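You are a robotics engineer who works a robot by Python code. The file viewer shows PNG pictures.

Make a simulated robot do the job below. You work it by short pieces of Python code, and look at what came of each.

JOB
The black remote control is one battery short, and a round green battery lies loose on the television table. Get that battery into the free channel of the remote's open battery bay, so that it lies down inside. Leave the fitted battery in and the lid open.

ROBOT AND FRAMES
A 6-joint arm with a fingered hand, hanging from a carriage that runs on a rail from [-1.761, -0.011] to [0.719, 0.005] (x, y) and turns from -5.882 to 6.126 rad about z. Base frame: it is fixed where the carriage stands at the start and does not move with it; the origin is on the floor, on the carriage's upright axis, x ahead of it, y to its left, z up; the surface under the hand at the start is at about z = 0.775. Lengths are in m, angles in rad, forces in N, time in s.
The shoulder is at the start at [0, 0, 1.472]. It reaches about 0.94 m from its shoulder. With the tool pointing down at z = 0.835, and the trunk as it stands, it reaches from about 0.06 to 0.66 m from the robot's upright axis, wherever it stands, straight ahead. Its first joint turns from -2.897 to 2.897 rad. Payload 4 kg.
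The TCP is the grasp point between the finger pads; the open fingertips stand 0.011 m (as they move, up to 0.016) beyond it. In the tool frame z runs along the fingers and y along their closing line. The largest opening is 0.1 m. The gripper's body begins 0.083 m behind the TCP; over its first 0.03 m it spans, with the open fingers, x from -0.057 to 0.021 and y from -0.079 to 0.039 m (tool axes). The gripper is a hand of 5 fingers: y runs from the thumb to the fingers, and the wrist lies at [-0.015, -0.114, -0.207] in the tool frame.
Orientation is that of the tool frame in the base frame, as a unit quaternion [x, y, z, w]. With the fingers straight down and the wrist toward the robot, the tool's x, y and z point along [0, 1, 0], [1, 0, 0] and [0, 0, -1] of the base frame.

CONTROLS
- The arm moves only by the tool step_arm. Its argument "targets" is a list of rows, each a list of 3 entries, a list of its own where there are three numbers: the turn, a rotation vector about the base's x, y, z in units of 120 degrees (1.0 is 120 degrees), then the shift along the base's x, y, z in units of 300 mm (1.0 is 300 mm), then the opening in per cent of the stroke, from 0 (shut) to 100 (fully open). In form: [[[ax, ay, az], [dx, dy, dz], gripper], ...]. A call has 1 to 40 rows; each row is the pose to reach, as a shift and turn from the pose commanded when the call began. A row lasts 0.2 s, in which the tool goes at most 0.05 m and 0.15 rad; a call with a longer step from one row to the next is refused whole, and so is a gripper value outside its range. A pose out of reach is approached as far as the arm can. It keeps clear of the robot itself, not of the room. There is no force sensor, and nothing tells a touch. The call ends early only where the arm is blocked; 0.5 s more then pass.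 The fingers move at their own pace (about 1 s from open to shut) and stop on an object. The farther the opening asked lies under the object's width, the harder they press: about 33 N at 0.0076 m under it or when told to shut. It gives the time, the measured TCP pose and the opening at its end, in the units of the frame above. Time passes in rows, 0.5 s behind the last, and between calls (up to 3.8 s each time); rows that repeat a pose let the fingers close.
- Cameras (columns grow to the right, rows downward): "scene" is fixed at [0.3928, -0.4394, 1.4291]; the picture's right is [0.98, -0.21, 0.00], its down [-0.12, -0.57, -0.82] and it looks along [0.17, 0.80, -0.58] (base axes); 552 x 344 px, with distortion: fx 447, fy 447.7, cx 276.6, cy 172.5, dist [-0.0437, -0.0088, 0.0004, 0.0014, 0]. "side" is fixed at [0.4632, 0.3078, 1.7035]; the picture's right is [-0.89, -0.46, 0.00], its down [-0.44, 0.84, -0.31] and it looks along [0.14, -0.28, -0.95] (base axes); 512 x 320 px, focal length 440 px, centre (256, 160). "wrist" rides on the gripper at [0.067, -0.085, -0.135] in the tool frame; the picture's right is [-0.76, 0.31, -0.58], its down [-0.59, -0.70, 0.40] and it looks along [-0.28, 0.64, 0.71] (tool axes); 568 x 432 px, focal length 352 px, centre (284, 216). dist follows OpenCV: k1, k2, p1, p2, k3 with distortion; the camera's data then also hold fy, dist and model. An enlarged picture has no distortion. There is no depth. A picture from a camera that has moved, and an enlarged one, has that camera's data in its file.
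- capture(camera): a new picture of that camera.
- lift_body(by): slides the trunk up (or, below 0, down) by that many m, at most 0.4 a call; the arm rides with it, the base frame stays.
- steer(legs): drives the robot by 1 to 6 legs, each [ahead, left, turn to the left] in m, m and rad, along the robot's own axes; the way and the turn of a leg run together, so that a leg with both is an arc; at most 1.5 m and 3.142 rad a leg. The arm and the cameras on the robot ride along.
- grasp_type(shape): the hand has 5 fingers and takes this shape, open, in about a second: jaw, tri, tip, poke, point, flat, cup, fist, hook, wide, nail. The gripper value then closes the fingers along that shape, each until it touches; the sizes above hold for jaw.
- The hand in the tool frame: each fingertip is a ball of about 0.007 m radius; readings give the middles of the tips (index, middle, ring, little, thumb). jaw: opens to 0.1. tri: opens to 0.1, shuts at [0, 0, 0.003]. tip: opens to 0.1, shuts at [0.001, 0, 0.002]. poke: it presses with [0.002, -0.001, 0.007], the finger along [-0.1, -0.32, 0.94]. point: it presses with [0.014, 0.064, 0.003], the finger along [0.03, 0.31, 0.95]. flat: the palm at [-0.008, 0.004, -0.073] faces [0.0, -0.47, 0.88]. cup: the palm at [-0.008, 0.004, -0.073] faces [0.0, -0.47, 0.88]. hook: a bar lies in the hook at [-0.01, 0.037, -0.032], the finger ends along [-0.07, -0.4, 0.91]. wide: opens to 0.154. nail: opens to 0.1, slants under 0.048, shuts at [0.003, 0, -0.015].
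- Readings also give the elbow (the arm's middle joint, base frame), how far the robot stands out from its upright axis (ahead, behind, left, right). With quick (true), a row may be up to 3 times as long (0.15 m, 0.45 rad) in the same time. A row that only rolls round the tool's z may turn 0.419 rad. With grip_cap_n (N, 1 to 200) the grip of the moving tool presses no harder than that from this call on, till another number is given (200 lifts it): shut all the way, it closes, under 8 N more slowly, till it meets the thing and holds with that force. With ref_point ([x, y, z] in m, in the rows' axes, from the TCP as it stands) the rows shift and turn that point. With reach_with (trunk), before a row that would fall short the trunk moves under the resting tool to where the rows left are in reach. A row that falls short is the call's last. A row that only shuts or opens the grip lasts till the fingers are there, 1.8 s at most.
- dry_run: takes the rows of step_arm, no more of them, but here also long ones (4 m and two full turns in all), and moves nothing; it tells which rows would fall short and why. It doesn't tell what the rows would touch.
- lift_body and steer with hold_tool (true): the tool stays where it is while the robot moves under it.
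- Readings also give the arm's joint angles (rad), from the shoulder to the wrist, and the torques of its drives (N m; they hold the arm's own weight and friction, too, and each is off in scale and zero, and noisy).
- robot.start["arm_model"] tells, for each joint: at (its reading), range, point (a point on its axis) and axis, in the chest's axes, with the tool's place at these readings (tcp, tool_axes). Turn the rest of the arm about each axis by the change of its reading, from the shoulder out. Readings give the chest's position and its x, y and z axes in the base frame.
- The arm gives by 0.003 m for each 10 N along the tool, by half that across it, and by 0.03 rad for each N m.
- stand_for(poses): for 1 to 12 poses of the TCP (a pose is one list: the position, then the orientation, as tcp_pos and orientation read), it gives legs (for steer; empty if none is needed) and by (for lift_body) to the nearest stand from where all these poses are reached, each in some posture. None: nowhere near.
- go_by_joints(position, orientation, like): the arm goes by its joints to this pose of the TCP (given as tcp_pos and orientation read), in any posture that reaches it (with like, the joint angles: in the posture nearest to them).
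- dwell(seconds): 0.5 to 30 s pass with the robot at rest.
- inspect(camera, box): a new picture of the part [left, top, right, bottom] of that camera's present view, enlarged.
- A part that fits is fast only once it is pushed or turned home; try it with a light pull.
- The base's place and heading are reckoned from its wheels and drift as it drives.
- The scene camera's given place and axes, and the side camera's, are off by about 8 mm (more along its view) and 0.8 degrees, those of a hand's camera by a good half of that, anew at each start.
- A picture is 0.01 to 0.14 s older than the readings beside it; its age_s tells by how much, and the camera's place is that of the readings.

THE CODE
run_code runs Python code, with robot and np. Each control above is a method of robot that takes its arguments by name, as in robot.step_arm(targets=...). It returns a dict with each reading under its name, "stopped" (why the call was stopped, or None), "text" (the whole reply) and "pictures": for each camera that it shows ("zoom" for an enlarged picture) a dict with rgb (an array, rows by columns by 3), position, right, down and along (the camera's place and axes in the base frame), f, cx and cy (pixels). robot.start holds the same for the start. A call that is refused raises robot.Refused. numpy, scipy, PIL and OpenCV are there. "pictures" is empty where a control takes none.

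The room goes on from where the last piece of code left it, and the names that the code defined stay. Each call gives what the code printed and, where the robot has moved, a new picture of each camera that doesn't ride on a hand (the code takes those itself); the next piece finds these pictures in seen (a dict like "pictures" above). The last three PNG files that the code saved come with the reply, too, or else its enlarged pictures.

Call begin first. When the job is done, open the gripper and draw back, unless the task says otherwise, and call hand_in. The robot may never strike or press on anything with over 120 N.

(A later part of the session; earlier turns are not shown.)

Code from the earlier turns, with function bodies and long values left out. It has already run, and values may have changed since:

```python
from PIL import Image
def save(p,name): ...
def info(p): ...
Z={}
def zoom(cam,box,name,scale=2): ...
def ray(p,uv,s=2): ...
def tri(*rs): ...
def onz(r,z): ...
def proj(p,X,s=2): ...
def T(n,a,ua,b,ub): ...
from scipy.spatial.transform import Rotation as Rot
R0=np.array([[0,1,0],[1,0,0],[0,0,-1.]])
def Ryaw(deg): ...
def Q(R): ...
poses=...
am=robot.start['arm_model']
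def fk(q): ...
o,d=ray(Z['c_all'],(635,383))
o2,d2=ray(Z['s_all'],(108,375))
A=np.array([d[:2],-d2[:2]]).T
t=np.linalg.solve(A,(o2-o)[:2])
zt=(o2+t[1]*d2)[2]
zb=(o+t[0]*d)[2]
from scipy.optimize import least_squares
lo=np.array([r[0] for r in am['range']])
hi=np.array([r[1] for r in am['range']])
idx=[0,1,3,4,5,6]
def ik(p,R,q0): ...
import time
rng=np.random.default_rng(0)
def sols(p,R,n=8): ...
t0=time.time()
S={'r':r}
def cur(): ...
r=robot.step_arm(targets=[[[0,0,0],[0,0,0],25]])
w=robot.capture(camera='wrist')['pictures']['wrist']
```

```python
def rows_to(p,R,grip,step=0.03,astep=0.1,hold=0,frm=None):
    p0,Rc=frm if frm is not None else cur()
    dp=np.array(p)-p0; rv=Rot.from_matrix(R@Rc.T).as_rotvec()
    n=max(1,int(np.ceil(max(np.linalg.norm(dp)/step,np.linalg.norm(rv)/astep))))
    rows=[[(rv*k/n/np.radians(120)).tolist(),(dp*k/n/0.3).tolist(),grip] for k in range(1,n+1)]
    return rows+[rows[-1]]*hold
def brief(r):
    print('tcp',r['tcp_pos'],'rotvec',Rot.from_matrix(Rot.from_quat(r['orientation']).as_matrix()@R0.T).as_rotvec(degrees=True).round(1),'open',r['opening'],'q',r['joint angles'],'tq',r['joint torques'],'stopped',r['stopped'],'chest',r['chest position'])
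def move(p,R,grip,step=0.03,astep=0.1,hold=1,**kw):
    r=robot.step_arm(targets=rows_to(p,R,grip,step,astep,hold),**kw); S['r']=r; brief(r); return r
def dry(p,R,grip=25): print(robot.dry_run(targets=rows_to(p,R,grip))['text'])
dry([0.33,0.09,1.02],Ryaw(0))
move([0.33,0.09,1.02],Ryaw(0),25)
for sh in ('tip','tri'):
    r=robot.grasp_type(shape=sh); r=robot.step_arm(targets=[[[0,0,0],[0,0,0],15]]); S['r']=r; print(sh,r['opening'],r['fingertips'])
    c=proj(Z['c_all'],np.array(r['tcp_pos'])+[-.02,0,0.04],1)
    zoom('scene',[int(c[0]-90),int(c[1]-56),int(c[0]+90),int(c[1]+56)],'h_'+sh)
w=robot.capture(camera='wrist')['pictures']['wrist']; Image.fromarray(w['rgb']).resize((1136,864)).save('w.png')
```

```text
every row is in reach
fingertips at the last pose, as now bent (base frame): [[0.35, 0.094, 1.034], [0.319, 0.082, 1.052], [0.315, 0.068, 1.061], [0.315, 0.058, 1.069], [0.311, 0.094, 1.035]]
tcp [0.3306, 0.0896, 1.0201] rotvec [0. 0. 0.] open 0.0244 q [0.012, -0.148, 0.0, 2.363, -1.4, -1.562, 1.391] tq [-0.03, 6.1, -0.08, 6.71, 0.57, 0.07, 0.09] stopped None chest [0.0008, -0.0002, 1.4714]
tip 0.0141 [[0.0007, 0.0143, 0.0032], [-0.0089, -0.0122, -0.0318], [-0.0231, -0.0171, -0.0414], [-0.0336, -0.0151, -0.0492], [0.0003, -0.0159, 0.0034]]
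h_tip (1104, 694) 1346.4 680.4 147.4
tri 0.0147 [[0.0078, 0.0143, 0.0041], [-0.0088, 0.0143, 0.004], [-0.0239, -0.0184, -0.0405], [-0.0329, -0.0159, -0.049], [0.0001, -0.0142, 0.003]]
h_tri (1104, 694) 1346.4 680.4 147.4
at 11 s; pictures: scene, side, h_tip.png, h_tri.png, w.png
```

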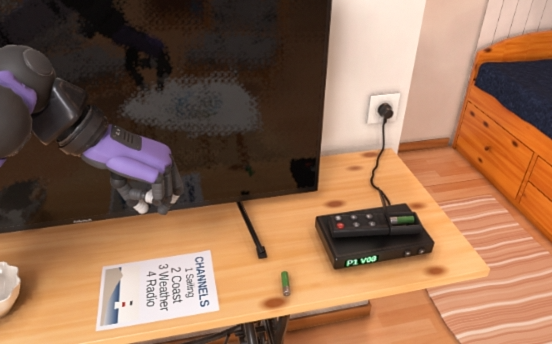

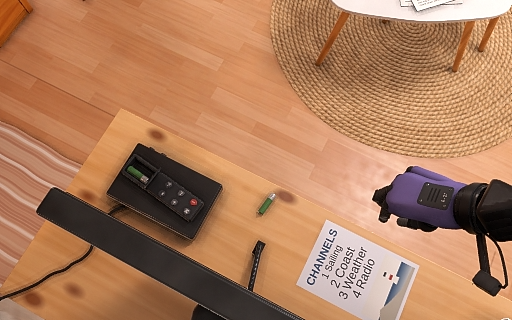

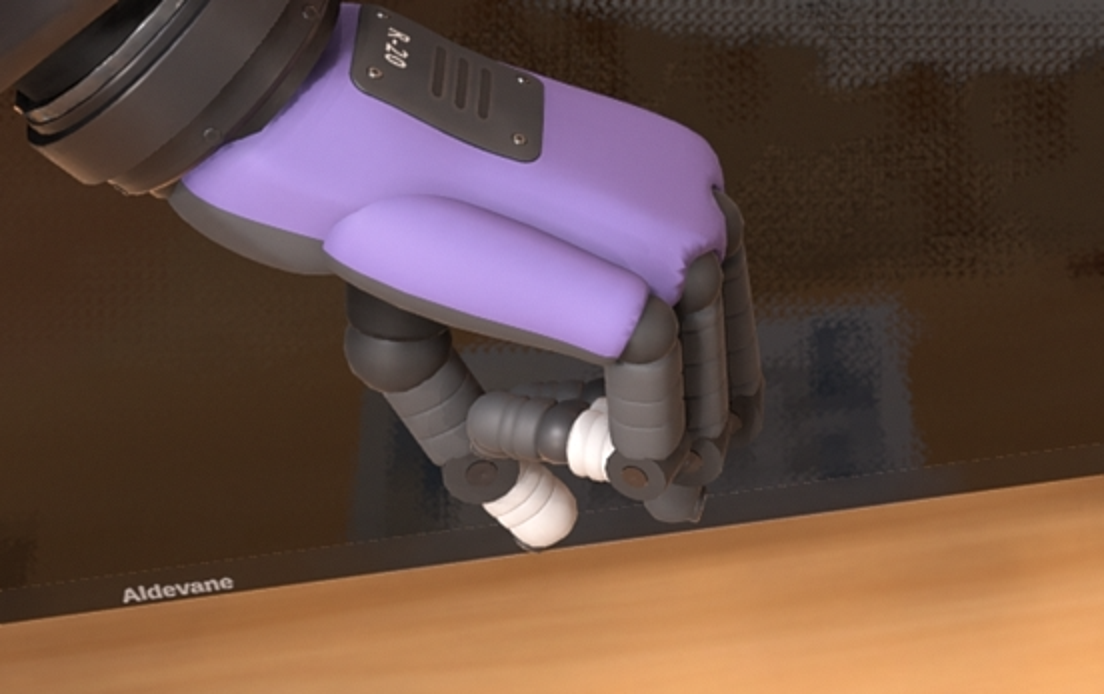

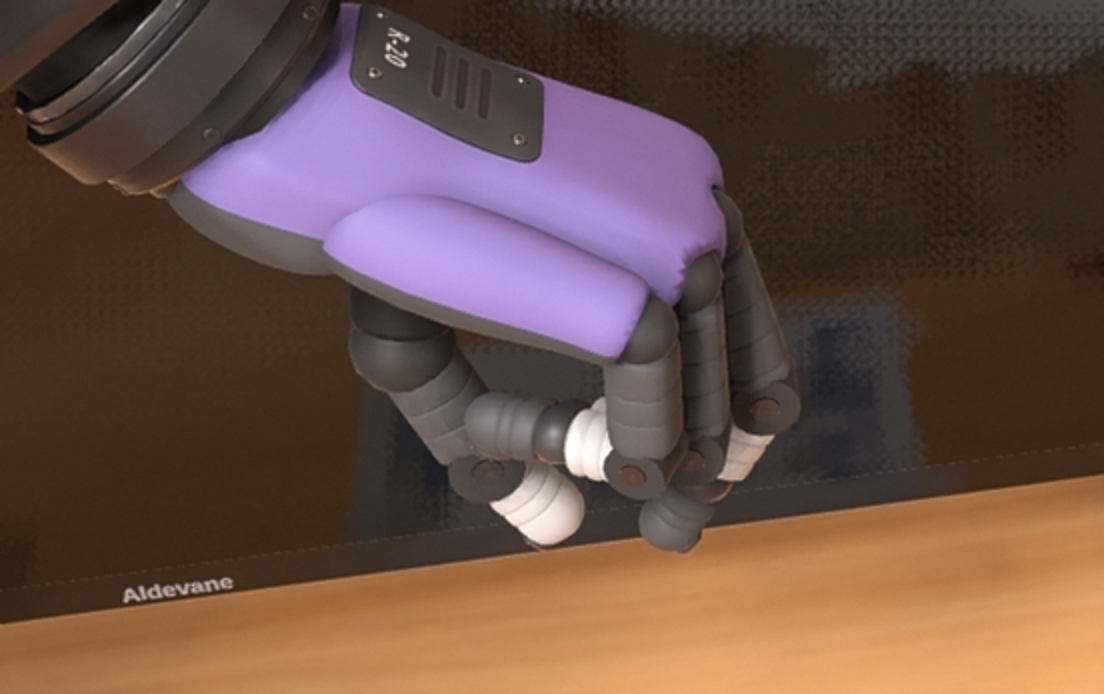

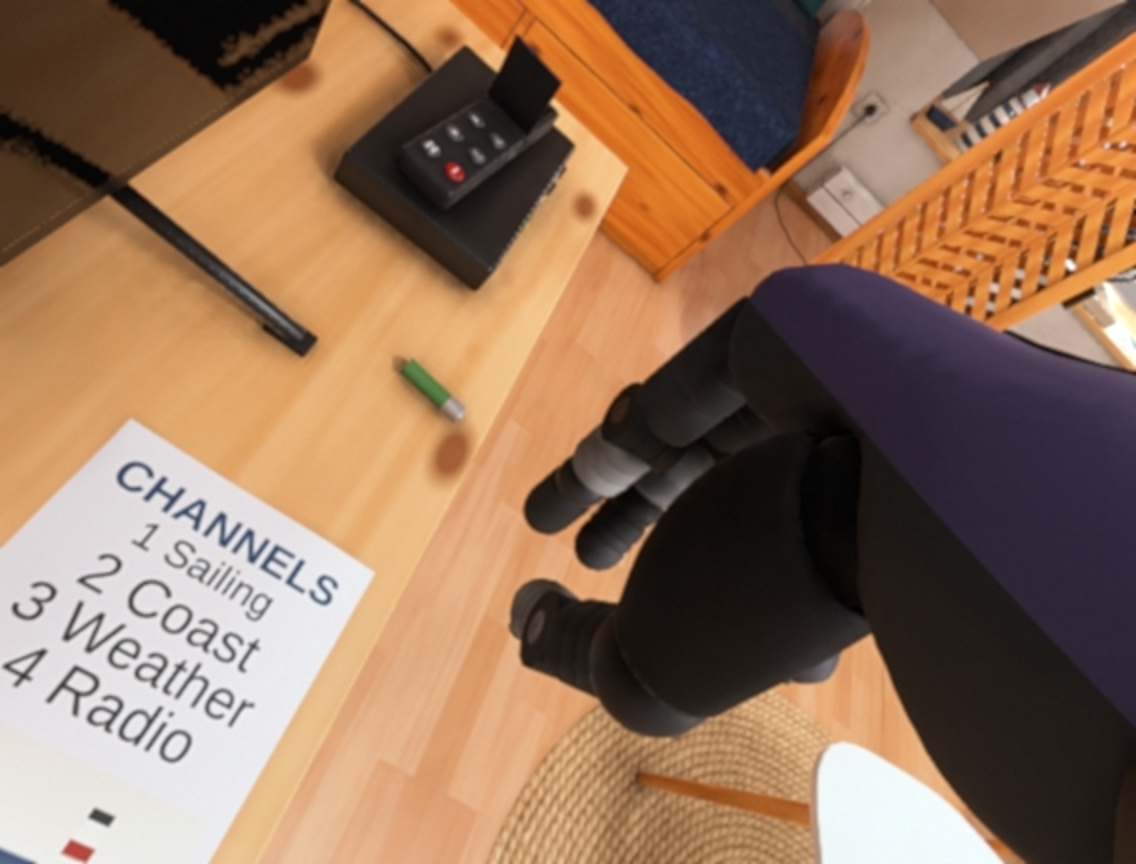

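```python
W=[]
def wshot(name=None,show=True):
    w=robot.capture(camera='wrist')['pictures']['wrist']; p,R=cur()
    name=name or 'w%d'%len(W); w=dict(w); w['tcp']=p; w['R']=R; w['tips']=np.array(S['r']['fingertips']); W.append(w); Z[name]=w
    if show: Image.fromarray(w['rgb']).resize((1136,864),Image.BICUBIC).save(name+'.png')
    return w
r=robot.lift_body(by=0.12); S['r']=r; brief(r)
r=robot.steer(legs=[[0.34,0.0,0.0]]); S['r']=r; print(r['text'])
dry([0.53,0.11,0.95],Ryaw(-8))
dry([0.53,0.11,0.90],Ryaw(-8))
```

```text
tcp [0.3304, 0.0894, 1.1394] rotvec [0. 0. 0.] open 0.0147 q [0.01, -0.147, 0.0, 2.363, -1.405, -1.564, 1.396] tq [-0.19, 5.3, 0.0, 7.04, 0.65, 0.05, 0.03] stopped None chest [-0.0005, 0.0011, 1.5913]
clock: 15.3
tcp_pos: [0.6692, 0.0921, 1.1412]
orientation: [0.708, 0.707, 0.0, 0.0]
opening: 0.0147
shape: tri
fingertips: [[0.0072, 0.0146, 0.0037], [-0.0088, 0.0143, 0.004], [-0.0239, -0.0184, -0.0405], [-0.0329, -0.0159, -0.049], [0.0001, -0.0152, 0.0031]]
joint angles: [0.009, -0.148, 0.0, 2.363, -1.4, -1.566, 1.393]
joint torques: [0.49, 5.95, -0.01, 7.08, 0.54, 0.16, 0.07]
elbow: [0.3209, 0.003, 1.2197]
trunk travel left (down, up): [-0.545, 0.055]
robot x, y, heading: [0.3375, 0.0032, -0.004]
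stands out: [0.381, 0.094, 0.175, 0.094]
chest position: [0.3392, 0.0025, 1.5922]
chest axes: [[1.0, -0.0014, 0.0], [0.0014, 1.0, 0.0], [0.0, 0.0, 1.0]]
would fall short: row 1, 2, 3, 4, 5, 6, 7, 8 (row 1: joint 4 at its end (1 is at the shoulder); short by 0.021 m and 0.017 rad; another posture of the arm reaches the last pose; with reach_with the robot looks for a place from which the rows are in reach)
fingertips at the last pose, as now bent (base frame): [[0.546, 0.115, 0.945], [0.543, 0.099, 0.945], [0.51, 0.088, 0.99], [0.51, 0.079, 0.998], [0.515, 0.112, 0.946]]
would fall short: row 1, 2, 3, 4, 5, 6, 7, 8, 9, 10 (row 1: joint 4 at its end (1 is at the shoulder); short by 0.02 m and 0.017 rad; another posture of the arm reaches the last pose; with reach_with the robot looks for a place from which the rows are in reach)
fingertips at the last pose, as now bent (base frame): [[0.546, 0.115, 0.895], [0.543, 0.099, 0.895], [0.51, 0.088, 0.94], [0.51, 0.079, 0.948], [0.515, 0.112, 0.896]]
at 15 s; pictures: scene, side
```

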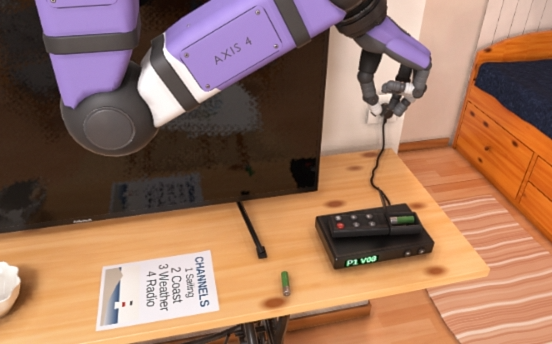

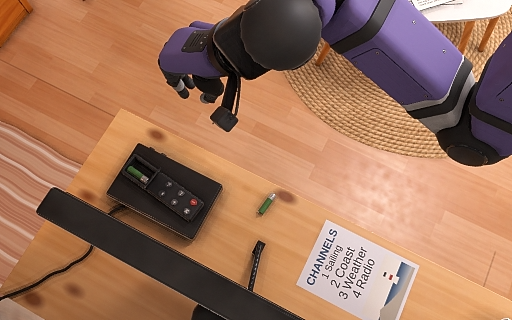

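```python
def trace(wps,q=None,chest=None,frm=None,n=6):
    q=np.array(S['r']['joint angles']) if q is None else q
    chest=np.array(S['r']['chest position']) if chest is None else np.array(chest)
    p0,Ra=frm if frm else cur()
    for p,Rb in wps:
        p=np.array(p);rv=Rot.from_matrix(Rb@Ra.T).as_rotvec()
        for k in range(1,n+1):
            pp=p0+(p-p0)*k/n;RR=Rot.from_rotvec(rv*k/n).as_matrix()@Ra
            q,e=ik(pp-chest,RR,q); print(pp.round(3),q.round(2),round(e,4))
        p0,Ra=p,Rb; print()
    return q
trace([([0.669,0.092,0.97],Ryaw(0)),([0.53,0.11,0.93],Ryaw(-8))])
trace([([0.669,0.06,0.97],Ryaw(0)),([0.53,0.11,0.93],Ryaw(-8))])
w=wshot()
```

```text
[0.669 0.092 1.113] [ 0.02 -0.13  0.    2.3  -1.47 -1.56  1.45] 0.0163
[0.669 0.092 1.084] [ 0.03 -0.12  0.    2.24 -1.47 -1.55  1.44] 0.0352
[0.669 0.092 1.056] [ 0.04 -0.11  0.    2.19 -1.47 -1.54  1.43] 0.0542
[0.669 0.092 1.027] [ 0.05 -0.09  0.    2.13 -1.47 -1.53  1.42] 0.0735
[0.669 0.092 0.999] [ 0.06 -0.08  0.    2.07 -1.47 -1.51  1.4 ] 0.093
[0.669 0.092 0.97 ] [ 0.08 -0.07  0.    2.01 -1.47 -1.5   1.38] 0.1128

[0.646 0.095 0.963] [ 0.04 -0.11  0.    2.04 -1.47 -1.54  1.44] 0.1178
[0.623 0.098 0.957] [-0.03 -0.14  0.    2.06 -1.47 -1.6   1.53] 0.1231
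[0.6   0.101 0.95 ] [-0.15 -0.17  0.    2.07 -1.47 -1.7   1.68] 0.1281
[0.576 0.104 0.943] [-0.36 -0.19  0.    2.06 -1.47 -1.86  1.92] 0.1316
[0.553 0.107 0.937] [-0.6  -0.21  0.    2.01 -1.47 -2.01  2.19] 0.1313
[0.53 0.11 0.93] [-0.67 -0.25  0.    2.01 -1.47 -2.01  2.28] 0.1295

[0.669 0.087 1.113] [ 0.05 -0.13  0.    2.31 -1.47 -1.54  1.43] 0.0161
[0.669 0.081 1.084] [ 0.08 -0.13  0.    2.25 -1.47 -1.52  1.4 ] 0.0346
[0.669 0.076 1.056] [ 0.12 -0.12  0.    2.2  -1.47 -1.49  1.36] 0.0532
[0.669 0.071 1.027] [ 0.17 -0.12  0.    2.14 -1.47 -1.45  1.31] 0.0718
[0.669 0.065 0.999] [-0.34 -0.39  0.    1.98  0.35 -0.95 -0.02] 0.0
[0.669 0.06  0.97 ] [-0.29 -0.38  0.    1.89  0.27 -0.87  0.03] 0.0

[0.646 0.068 0.963] [-0.42 -0.43  0.    1.9   0.4  -0.84  0.06] 0.0
[0.623 0.077 0.957] [-0.59 -0.46  0.    1.9   0.55 -0.81  0.12] 0.0
[0.6   0.085 0.95 ] [-0.8  -0.49  0.    1.89  0.72 -0.8   0.19] 0.0
[0.576 0.093 0.943] [-1.05 -0.5   0.    1.86  0.92 -0.82  0.28] 0.0
[0.553 0.102 0.937] [-1.32 -0.5   0.    1.83  1.14 -0.85  0.38] 0.0
[0.53 0.11 0.93] [-1.58 -0.48  0.    1.77  1.35 -0.91  0.46] 0.0
at 15 s; pictures: w0.png
```

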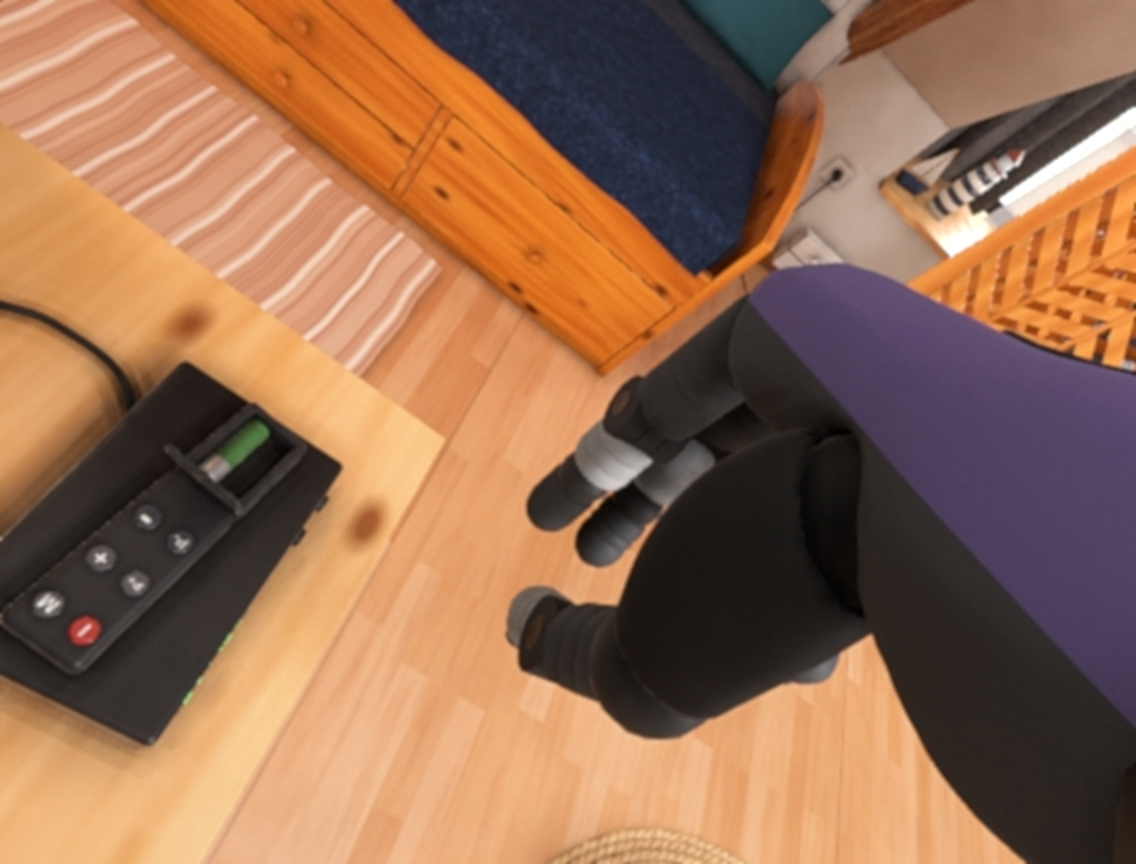

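```python
ch=np.array(S['r']['chest position'])
q1=trace([([0.68,-0.08,1.15],Ryaw(-25))],n=4)
dry([0.68,-0.08,1.15],Ryaw(-25),15)
q2,e=ik(np.array([0.72,-0.10,1.06])-ch,Ryaw(-15),[0.2,-.3,0,1.9,0,-1,0]); print(q2,e)
for s in np.linspace(0,1,9):
    p,R,pts=fk(q1+(q2-q1)*s); print((p+ch).round(3),'cam',(p+ch+R@[.067,-.085,-.135]).round(3),'elbow',(pts[3]+ch).round(2))
```

```text
[0.672 0.049 1.143] [ 0.15 -0.18  0.    2.39 -1.33 -1.55  1.3 ] 0.0
[0.675 0.006 1.146] [ 0.28 -0.19  0.    2.4  -1.26 -1.53  1.21] 0.0
[ 0.677 -0.037  1.148] [ 0.4  -0.19  0.    2.39 -1.17 -1.52  1.11] 0.0
[ 0.68 -0.08  1.15] [ 0.5  -0.18  0.    2.37 -1.09 -1.53  1.04] 0.0

every row is in reach
fingertips at the last pose, as now bent (base frame): [[0.697, -0.08, 1.145], [0.689, -0.095, 1.145], [0.654, -0.095, 1.19], [0.652, -0.104, 1.198], [0.666, -0.074, 1.146]]
[ 0.3586 -0.2235  0.      2.0452 -0.1511 -1.1743  0.0622] 5.23550428542915e-11
[ 0.68 -0.08  1.15] cam [0.631 0.017 1.285] elbow [0.31 0.02 1.22]
[ 0.688 -0.074  1.141] cam [0.636 0.016 1.279] elbow [0.31 0.02 1.22]
[ 0.697 -0.071  1.132] cam [0.641 0.015 1.272] elbow [0.31 0.02 1.22]
[ 0.704 -0.07   1.123] cam [0.646 0.012 1.264] elbow [0.31 0.02 1.22]
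[ 0.711 -0.071  1.112] cam [0.65  0.008 1.253] elbow [0.31 0.02 1.22]
[ 0.716 -0.075  1.101] cam [0.653 0.004 1.241] elbow [0.3  0.02 1.22]
[ 0.719 -0.081  1.088] cam [ 0.655 -0.001  1.227] elbow [0.3  0.02 1.22]
[ 0.721 -0.09   1.075] cam [ 0.656 -0.007  1.212] elbow [0.3  0.02 1.22]
[ 0.72 -0.1   1.06] cam [ 0.655 -0.013  1.195] elbow [0.3  0.02 1.22]
at 15 s; pictures: scene, side
```

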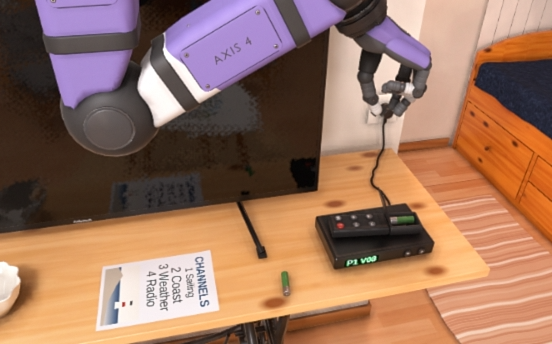

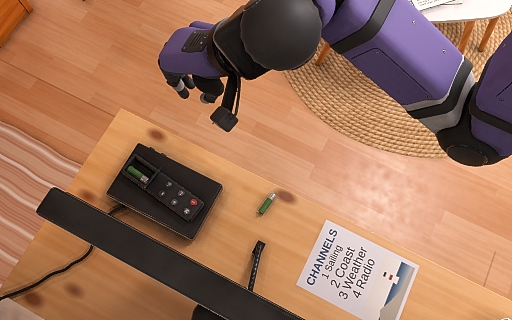

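```python
move([0.68,-0.08,1.15],Ryaw(-25),15)
r=robot.go_by_joints(position=[0.72,-0.10,1.06],orientation=Q(Ryaw(-15)),like=q2.tolist()); S['r']=r; brief(r)
trace([([0.68,0.04,0.99],Ryaw(0)),([0.53,0.11,0.90],Ryaw(-8))],n=3)
dry([0.68,0.04,0.99],Ryaw(0),15)
```

```text
tcp [0.6819, -0.0828, 1.1476] rotvec [  0.2  -0.2 -25. ] open 0.0147 q [0.515, -0.169, 0.0, 2.363, -1.141, -1.513, 1.079] tq [-0.15, 5.25, -0.03, 7.26, 0.56, 0.32, 0.05] stopped None chest [0.3397, 0.0024, 1.5922]
tcp [0.7211, -0.0999, 1.06] rotvec [  0.2  -0.1 -15.1] open 0.0147 q [0.361, -0.223, 0.0, 2.046, -0.161, -1.173, 0.072] tq [-0.22, 5.32, 0.11, 8.61, 0.09, 0.89, 0.03] stopped None chest [0.3389, 0.0019, 1.5918]
[ 0.707 -0.053  1.037] [ 0.21 -0.29  0.    2.03 -0.05 -1.09  0.02] 0.0
[ 0.694 -0.007  1.013] [ 0.04 -0.34  0.    2.    0.05 -1.01 -0.  ] 0.0
[0.68 0.04 0.99] [-0.16 -0.37  0.    1.95  0.16 -0.93 -0.  ] 0.0

[0.63  0.063 0.96 ] [-0.47 -0.46  0.    1.91  0.45 -0.82  0.09] 0.0
[0.58  0.087 0.93 ] [-0.96 -0.5   0.    1.82  0.82 -0.77  0.31] 0.0
[0.53 0.11 0.9 ] [-1.54 -0.47  0.    1.66  1.2  -0.88  0.6 ] 0.0

every row is in reach
fingertips at the last pose, as now bent (base frame): [[0.694, 0.048, 0.986], [0.694, 0.031, 0.986], [0.662, 0.016, 1.031], [0.663, 0.007, 1.039], [0.664, 0.04, 0.987]]
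at 19 s; pictures: scene, side
```

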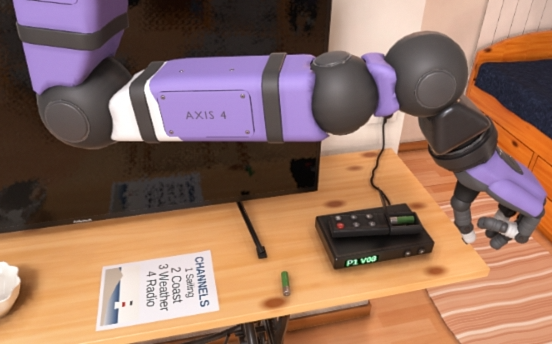

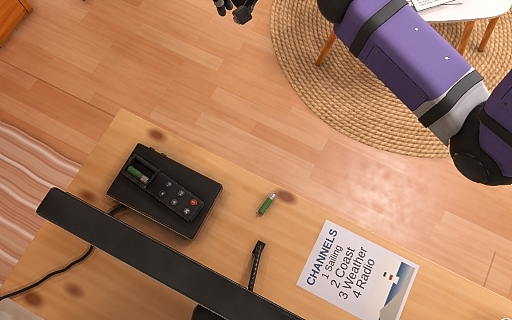

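```python
move([0.68,0.04,0.99],Ryaw(0),15); wshot()
def ok(p,R,grip=15):
    t=robot.dry_run(targets=rows_to(p,R,grip))['text']; g=t.startswith('every row'); 
    if not g: print(t)
    return g
for p,yaw in (([0.74,0.10,0.97],35),([0.78,0.14,0.95],82)):
    if ok(p,Ryaw(yaw)): move(p,Ryaw(yaw),15); wshot()
```

```text
tcp [0.6798, 0.0406, 0.9894] rotvec [-0.3  0.   0. ] open 0.0147 q [-0.175, -0.37, 0.0, 1.946, 0.182, -0.93, -0.01] tq [0.49, 3.0, 0.07, 8.46, -0.09, 0.84, 0.09] stopped None chest [0.3388, 0.0019, 1.5918]
tcp [0.7395, 0.0997, 0.971] rotvec [-0.2 -0.1 35.1] open 0.0147 q [0.093, -0.094, 0.0, 1.655, -0.693, -0.918, -0.017] tq [0.24, 7.78, 0.04, 8.32, 0.05, 0.85, 0.04] stopped None chest [0.3388, 0.002, 1.5918]
tcp [0.7803, 0.1401, 0.9505] rotvec [ 0.2  0.2 81.7] open 0.0147 q [0.115, 0.393, 0.0, 0.922, -1.227, -0.88, -0.403] tq [0.45, 15.81, 0.21, 6.62, -0.46, 0.74, 0.08] stopped None chest [0.3389, 0.0019, 1.5918]
at 25 s; pictures: scene, side, w1.png, w2.png, w3.png
```

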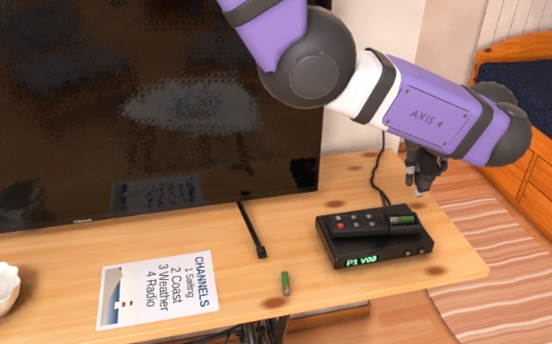

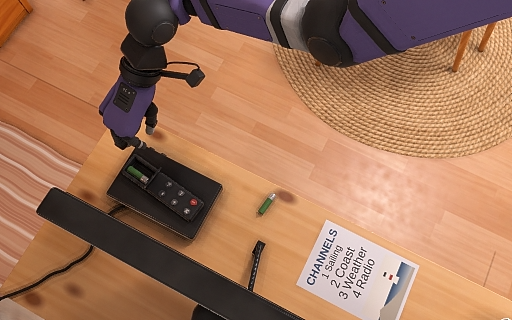

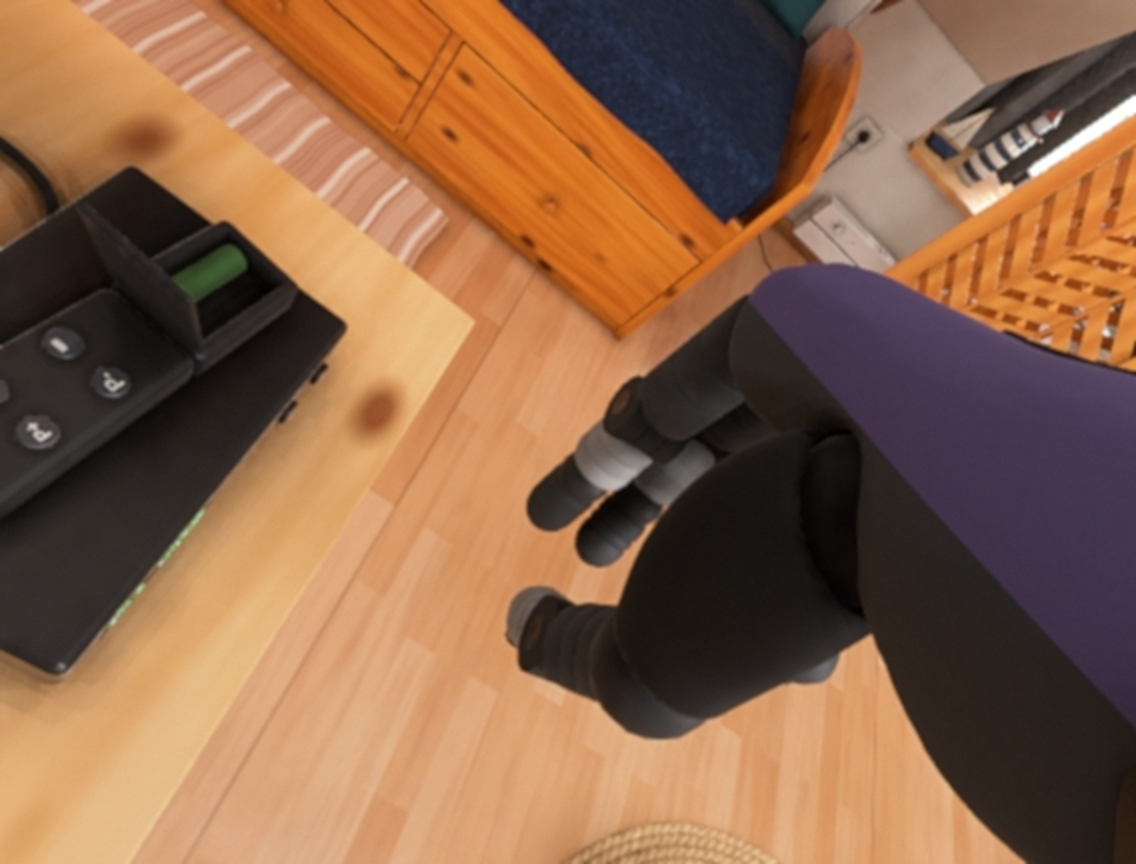

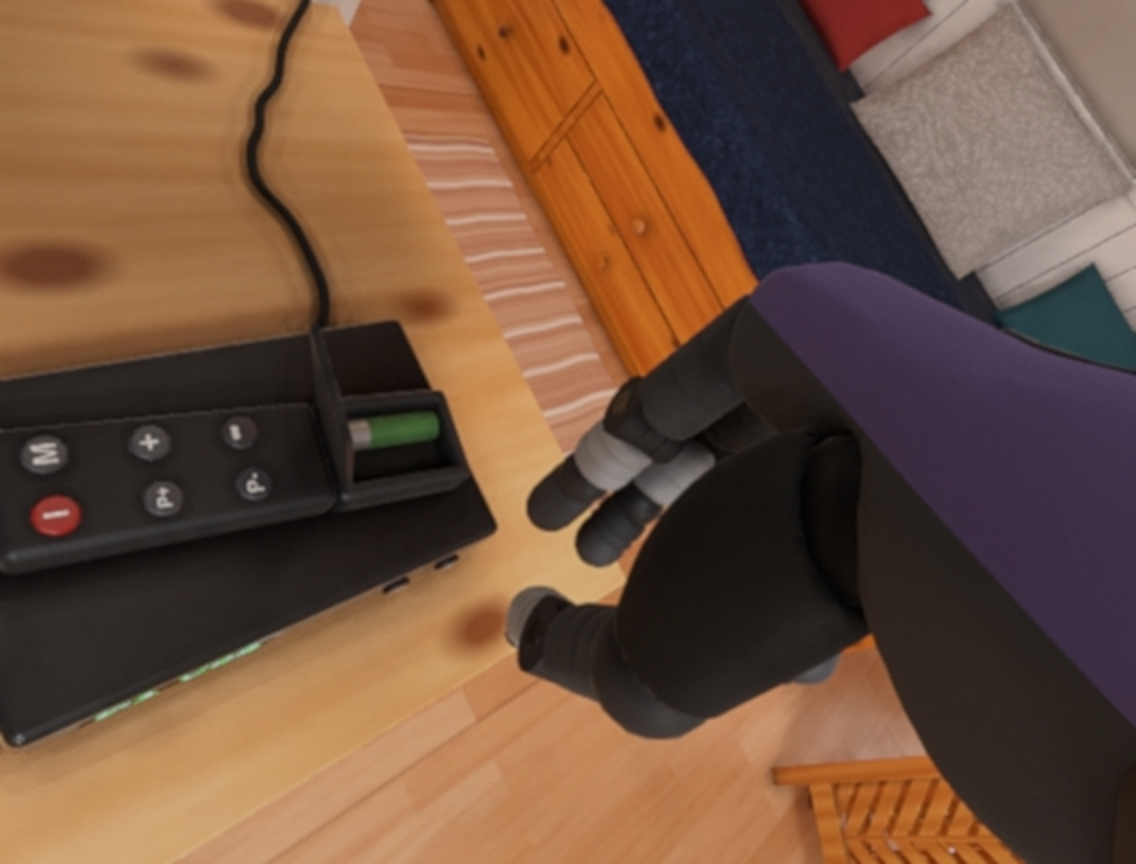

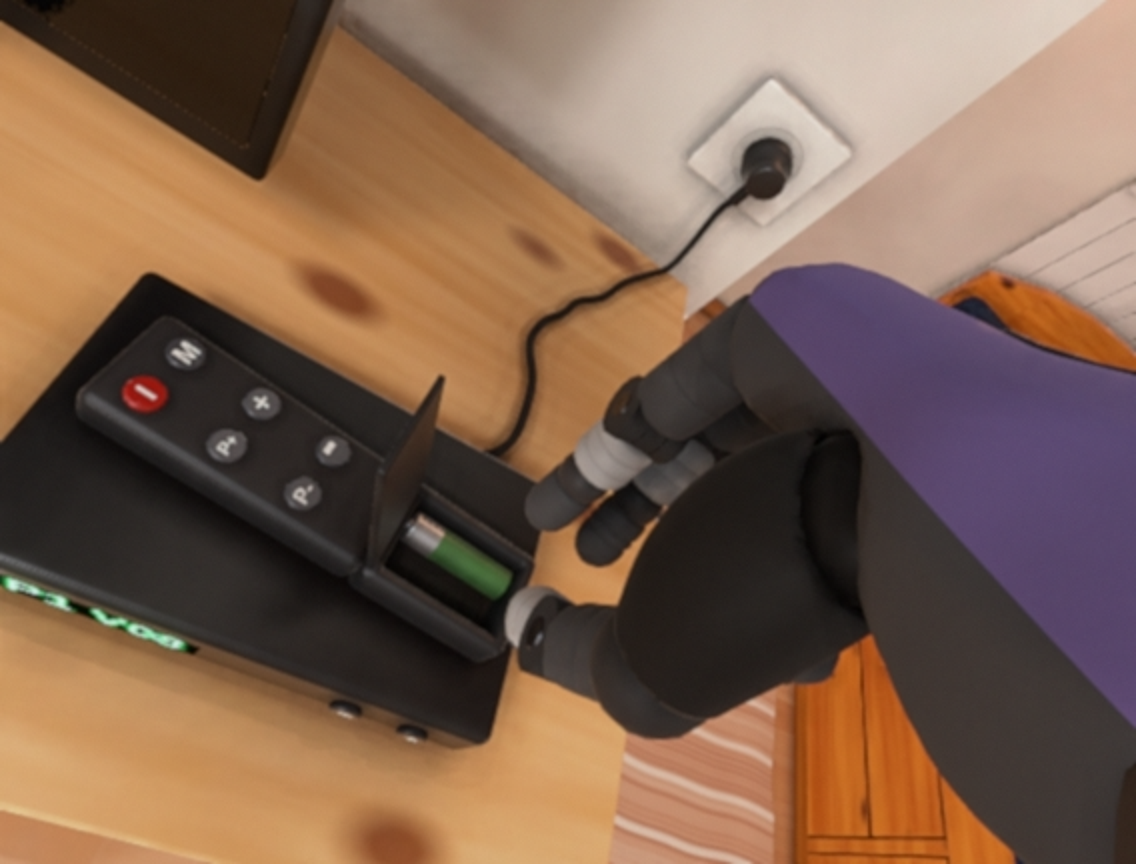

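```python
def wzoom(box,name,scale=2):
    p=dict(zoom('wrist',box,name,scale)); p['tcp'],p['R']=cur(); Z[name]=p; return p
wzoom([150,170,310,340],'wz_bay')
for p,yaw in (([0.63,0.09,0.95],60),([0.55,0.08,0.92],25),([0.53,0.11,0.87],-8)):
    if ok(p,Ryaw(yaw)): move(p,Ryaw(yaw),30); wshot(show=len(W)<6)
```

```text
wz_bay (1136, 864) 894.8 421.2 116.9
tcp [0.6285, 0.0925, 0.9459] rotvec [ 0.2  0.  60.5] open 0.0296 q [0.384, -0.18, 0.0, 1.644, -1.311, -0.902, -0.162] tq [0.63, 5.58, 0.13, 6.56, -0.16, 0.81, 0.03] stopped None chest [0.3388, 0.0019, 1.5918]
tcp [0.5521, 0.0771, 0.9226] rotvec [-0.1  0.4 24.7] open 0.0296 q [0.166, -0.607, 0.0, 1.861, -0.438, -0.654, -0.223] tq [-0.18, -2.62, 0.09, 7.63, -0.28, 0.71, 0.03] stopped None chest [0.339, 0.0019, 1.5918]
tcp [0.5291, 0.1095, 0.8716] rotvec [ 0.2 -0.3 -7.9] open 0.0296 q [-1.543, -0.445, 0.0, 1.541, 1.101, -0.827, 0.742] tq [0.55, -1.16, 0.07, 5.74, 0.84, 0.54, 0.02] stopped None chest [0.3389, 0.002, 1.5918]
at 31 s; pictures: scene, side, wz_bay.png, w4.png, w5.png
```

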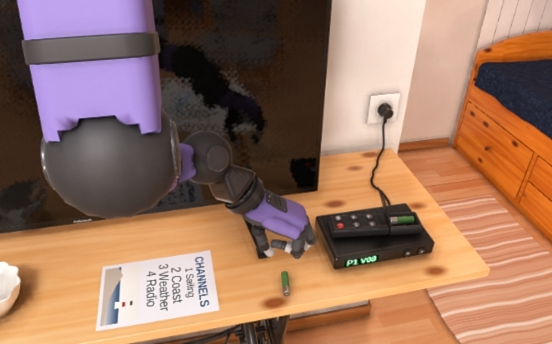

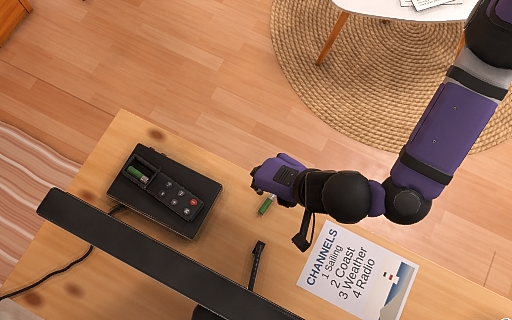

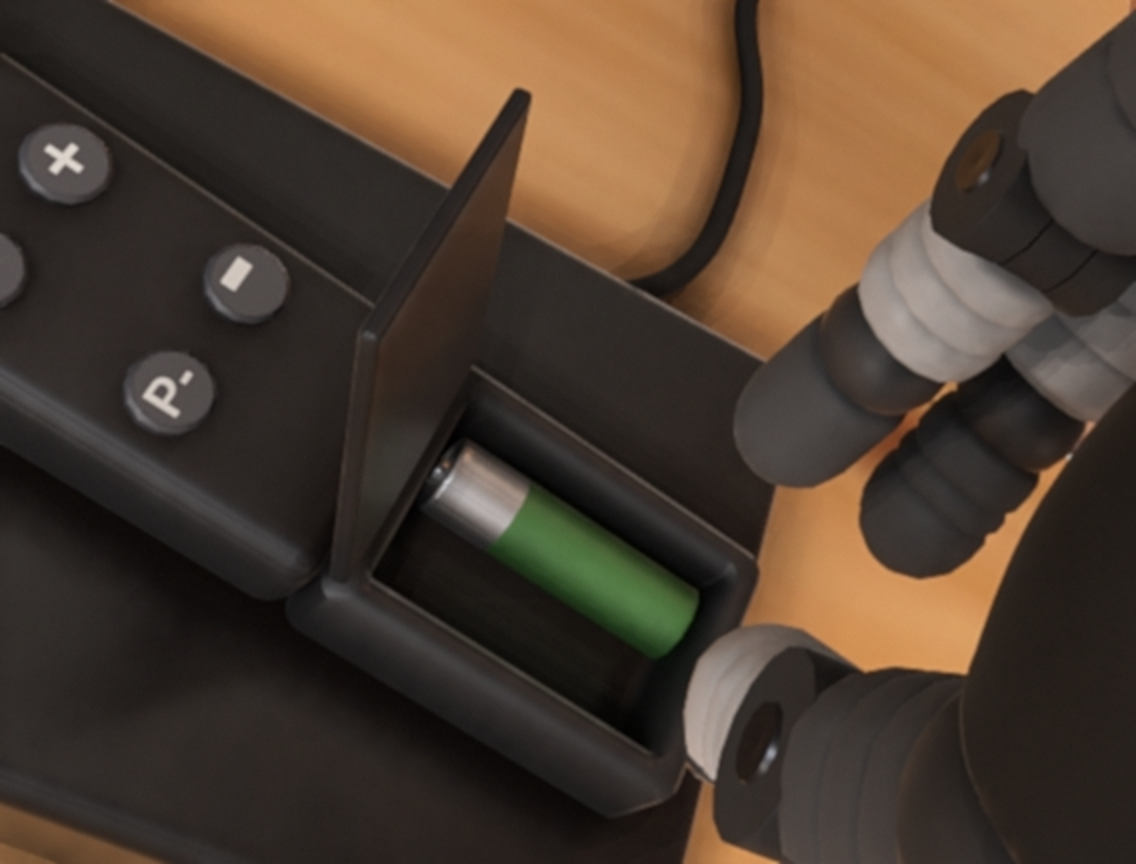

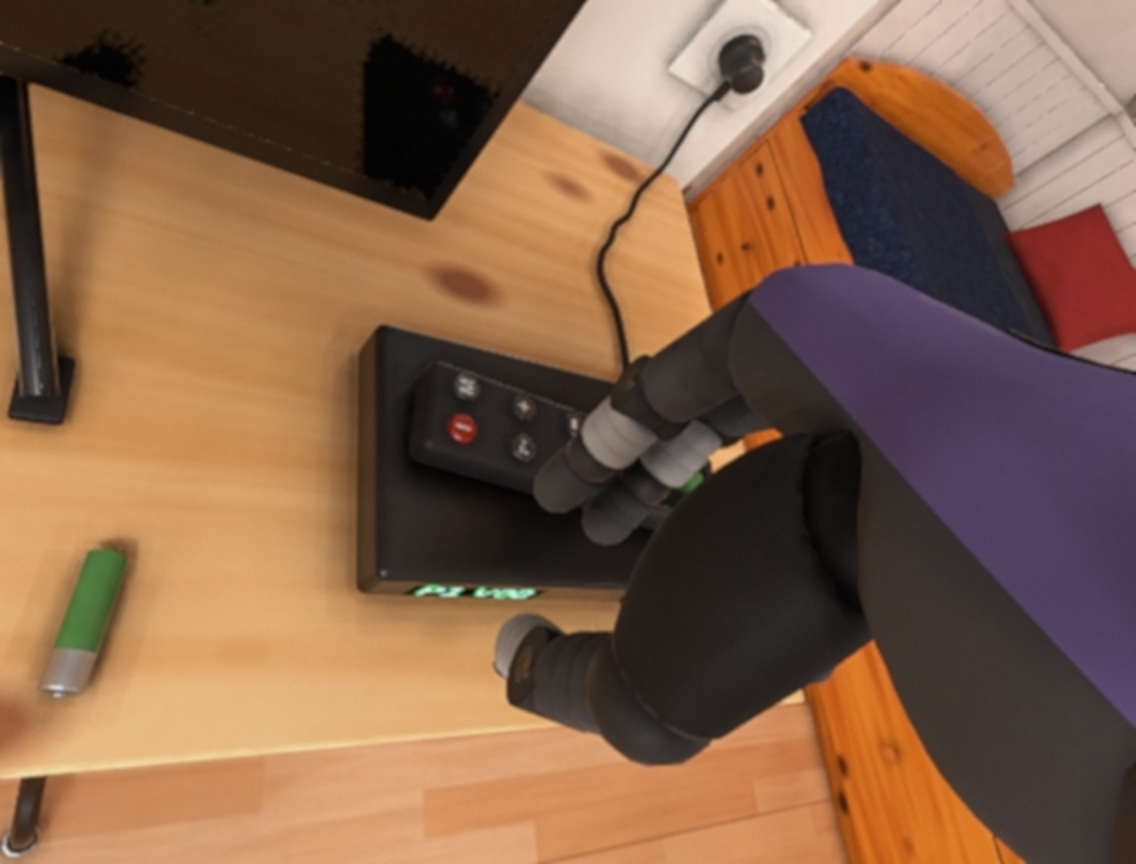

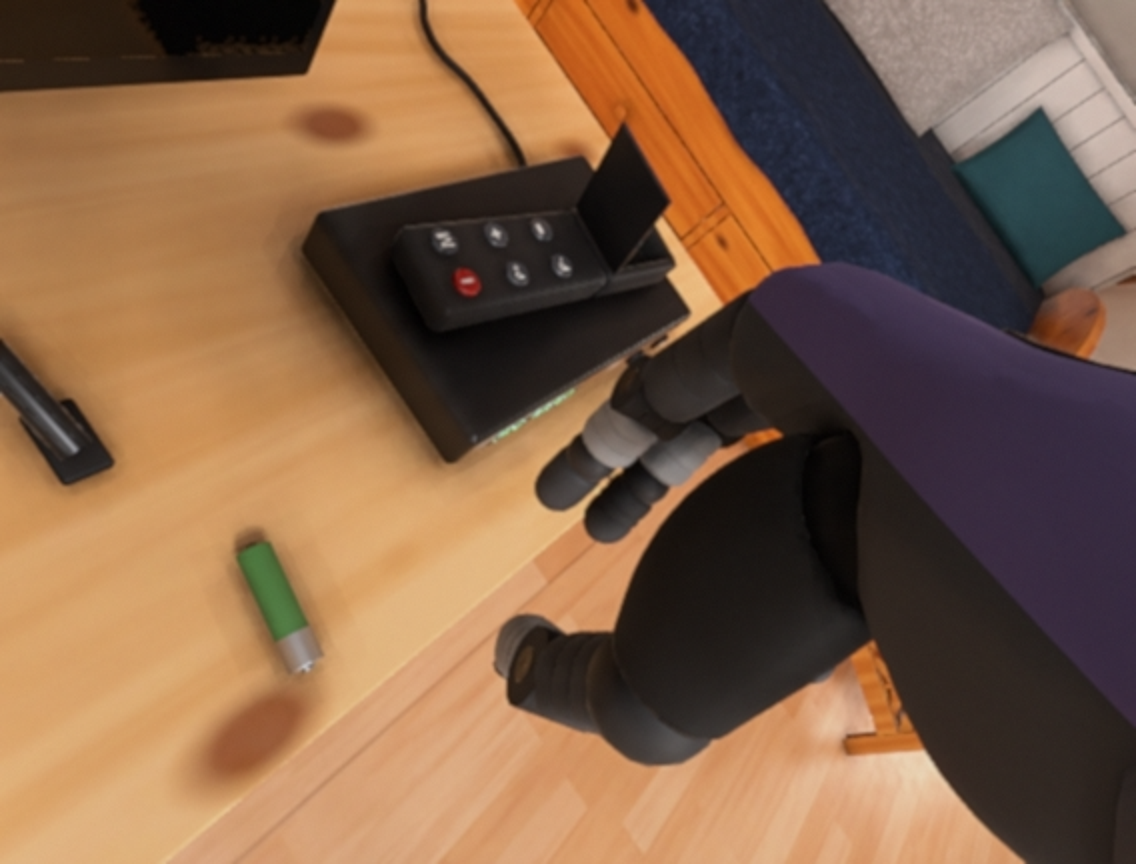

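```python
r=robot.dwell(seconds=0.5); S['r']=r; brief(r)
wshot('w6')
wzoom([120,180,320,380],'wz_bat')
zoom('side',[115,140,215,230],'s_rem')
```

```text
tcp [0.5291, 0.1093, 0.8716] rotvec [ 0.1 -0.2 -7.9] open 0.0296 q [-1.541, -0.445, 0.0, 1.541, 1.1, -0.827, 0.74] tq [0.37, -1.57, 0.15, 5.87, 0.7, 0.63, 0.02] stopped None chest [0.3388, 0.0019, 1.5918]
wz_bat (1136, 864) 760.6 422.2 77.8
s_rem (1024, 640) 1563.0 579.6 71.1
at 31 s; pictures: scene, side, w6.png, wz_bat.png, s_rem.png
```

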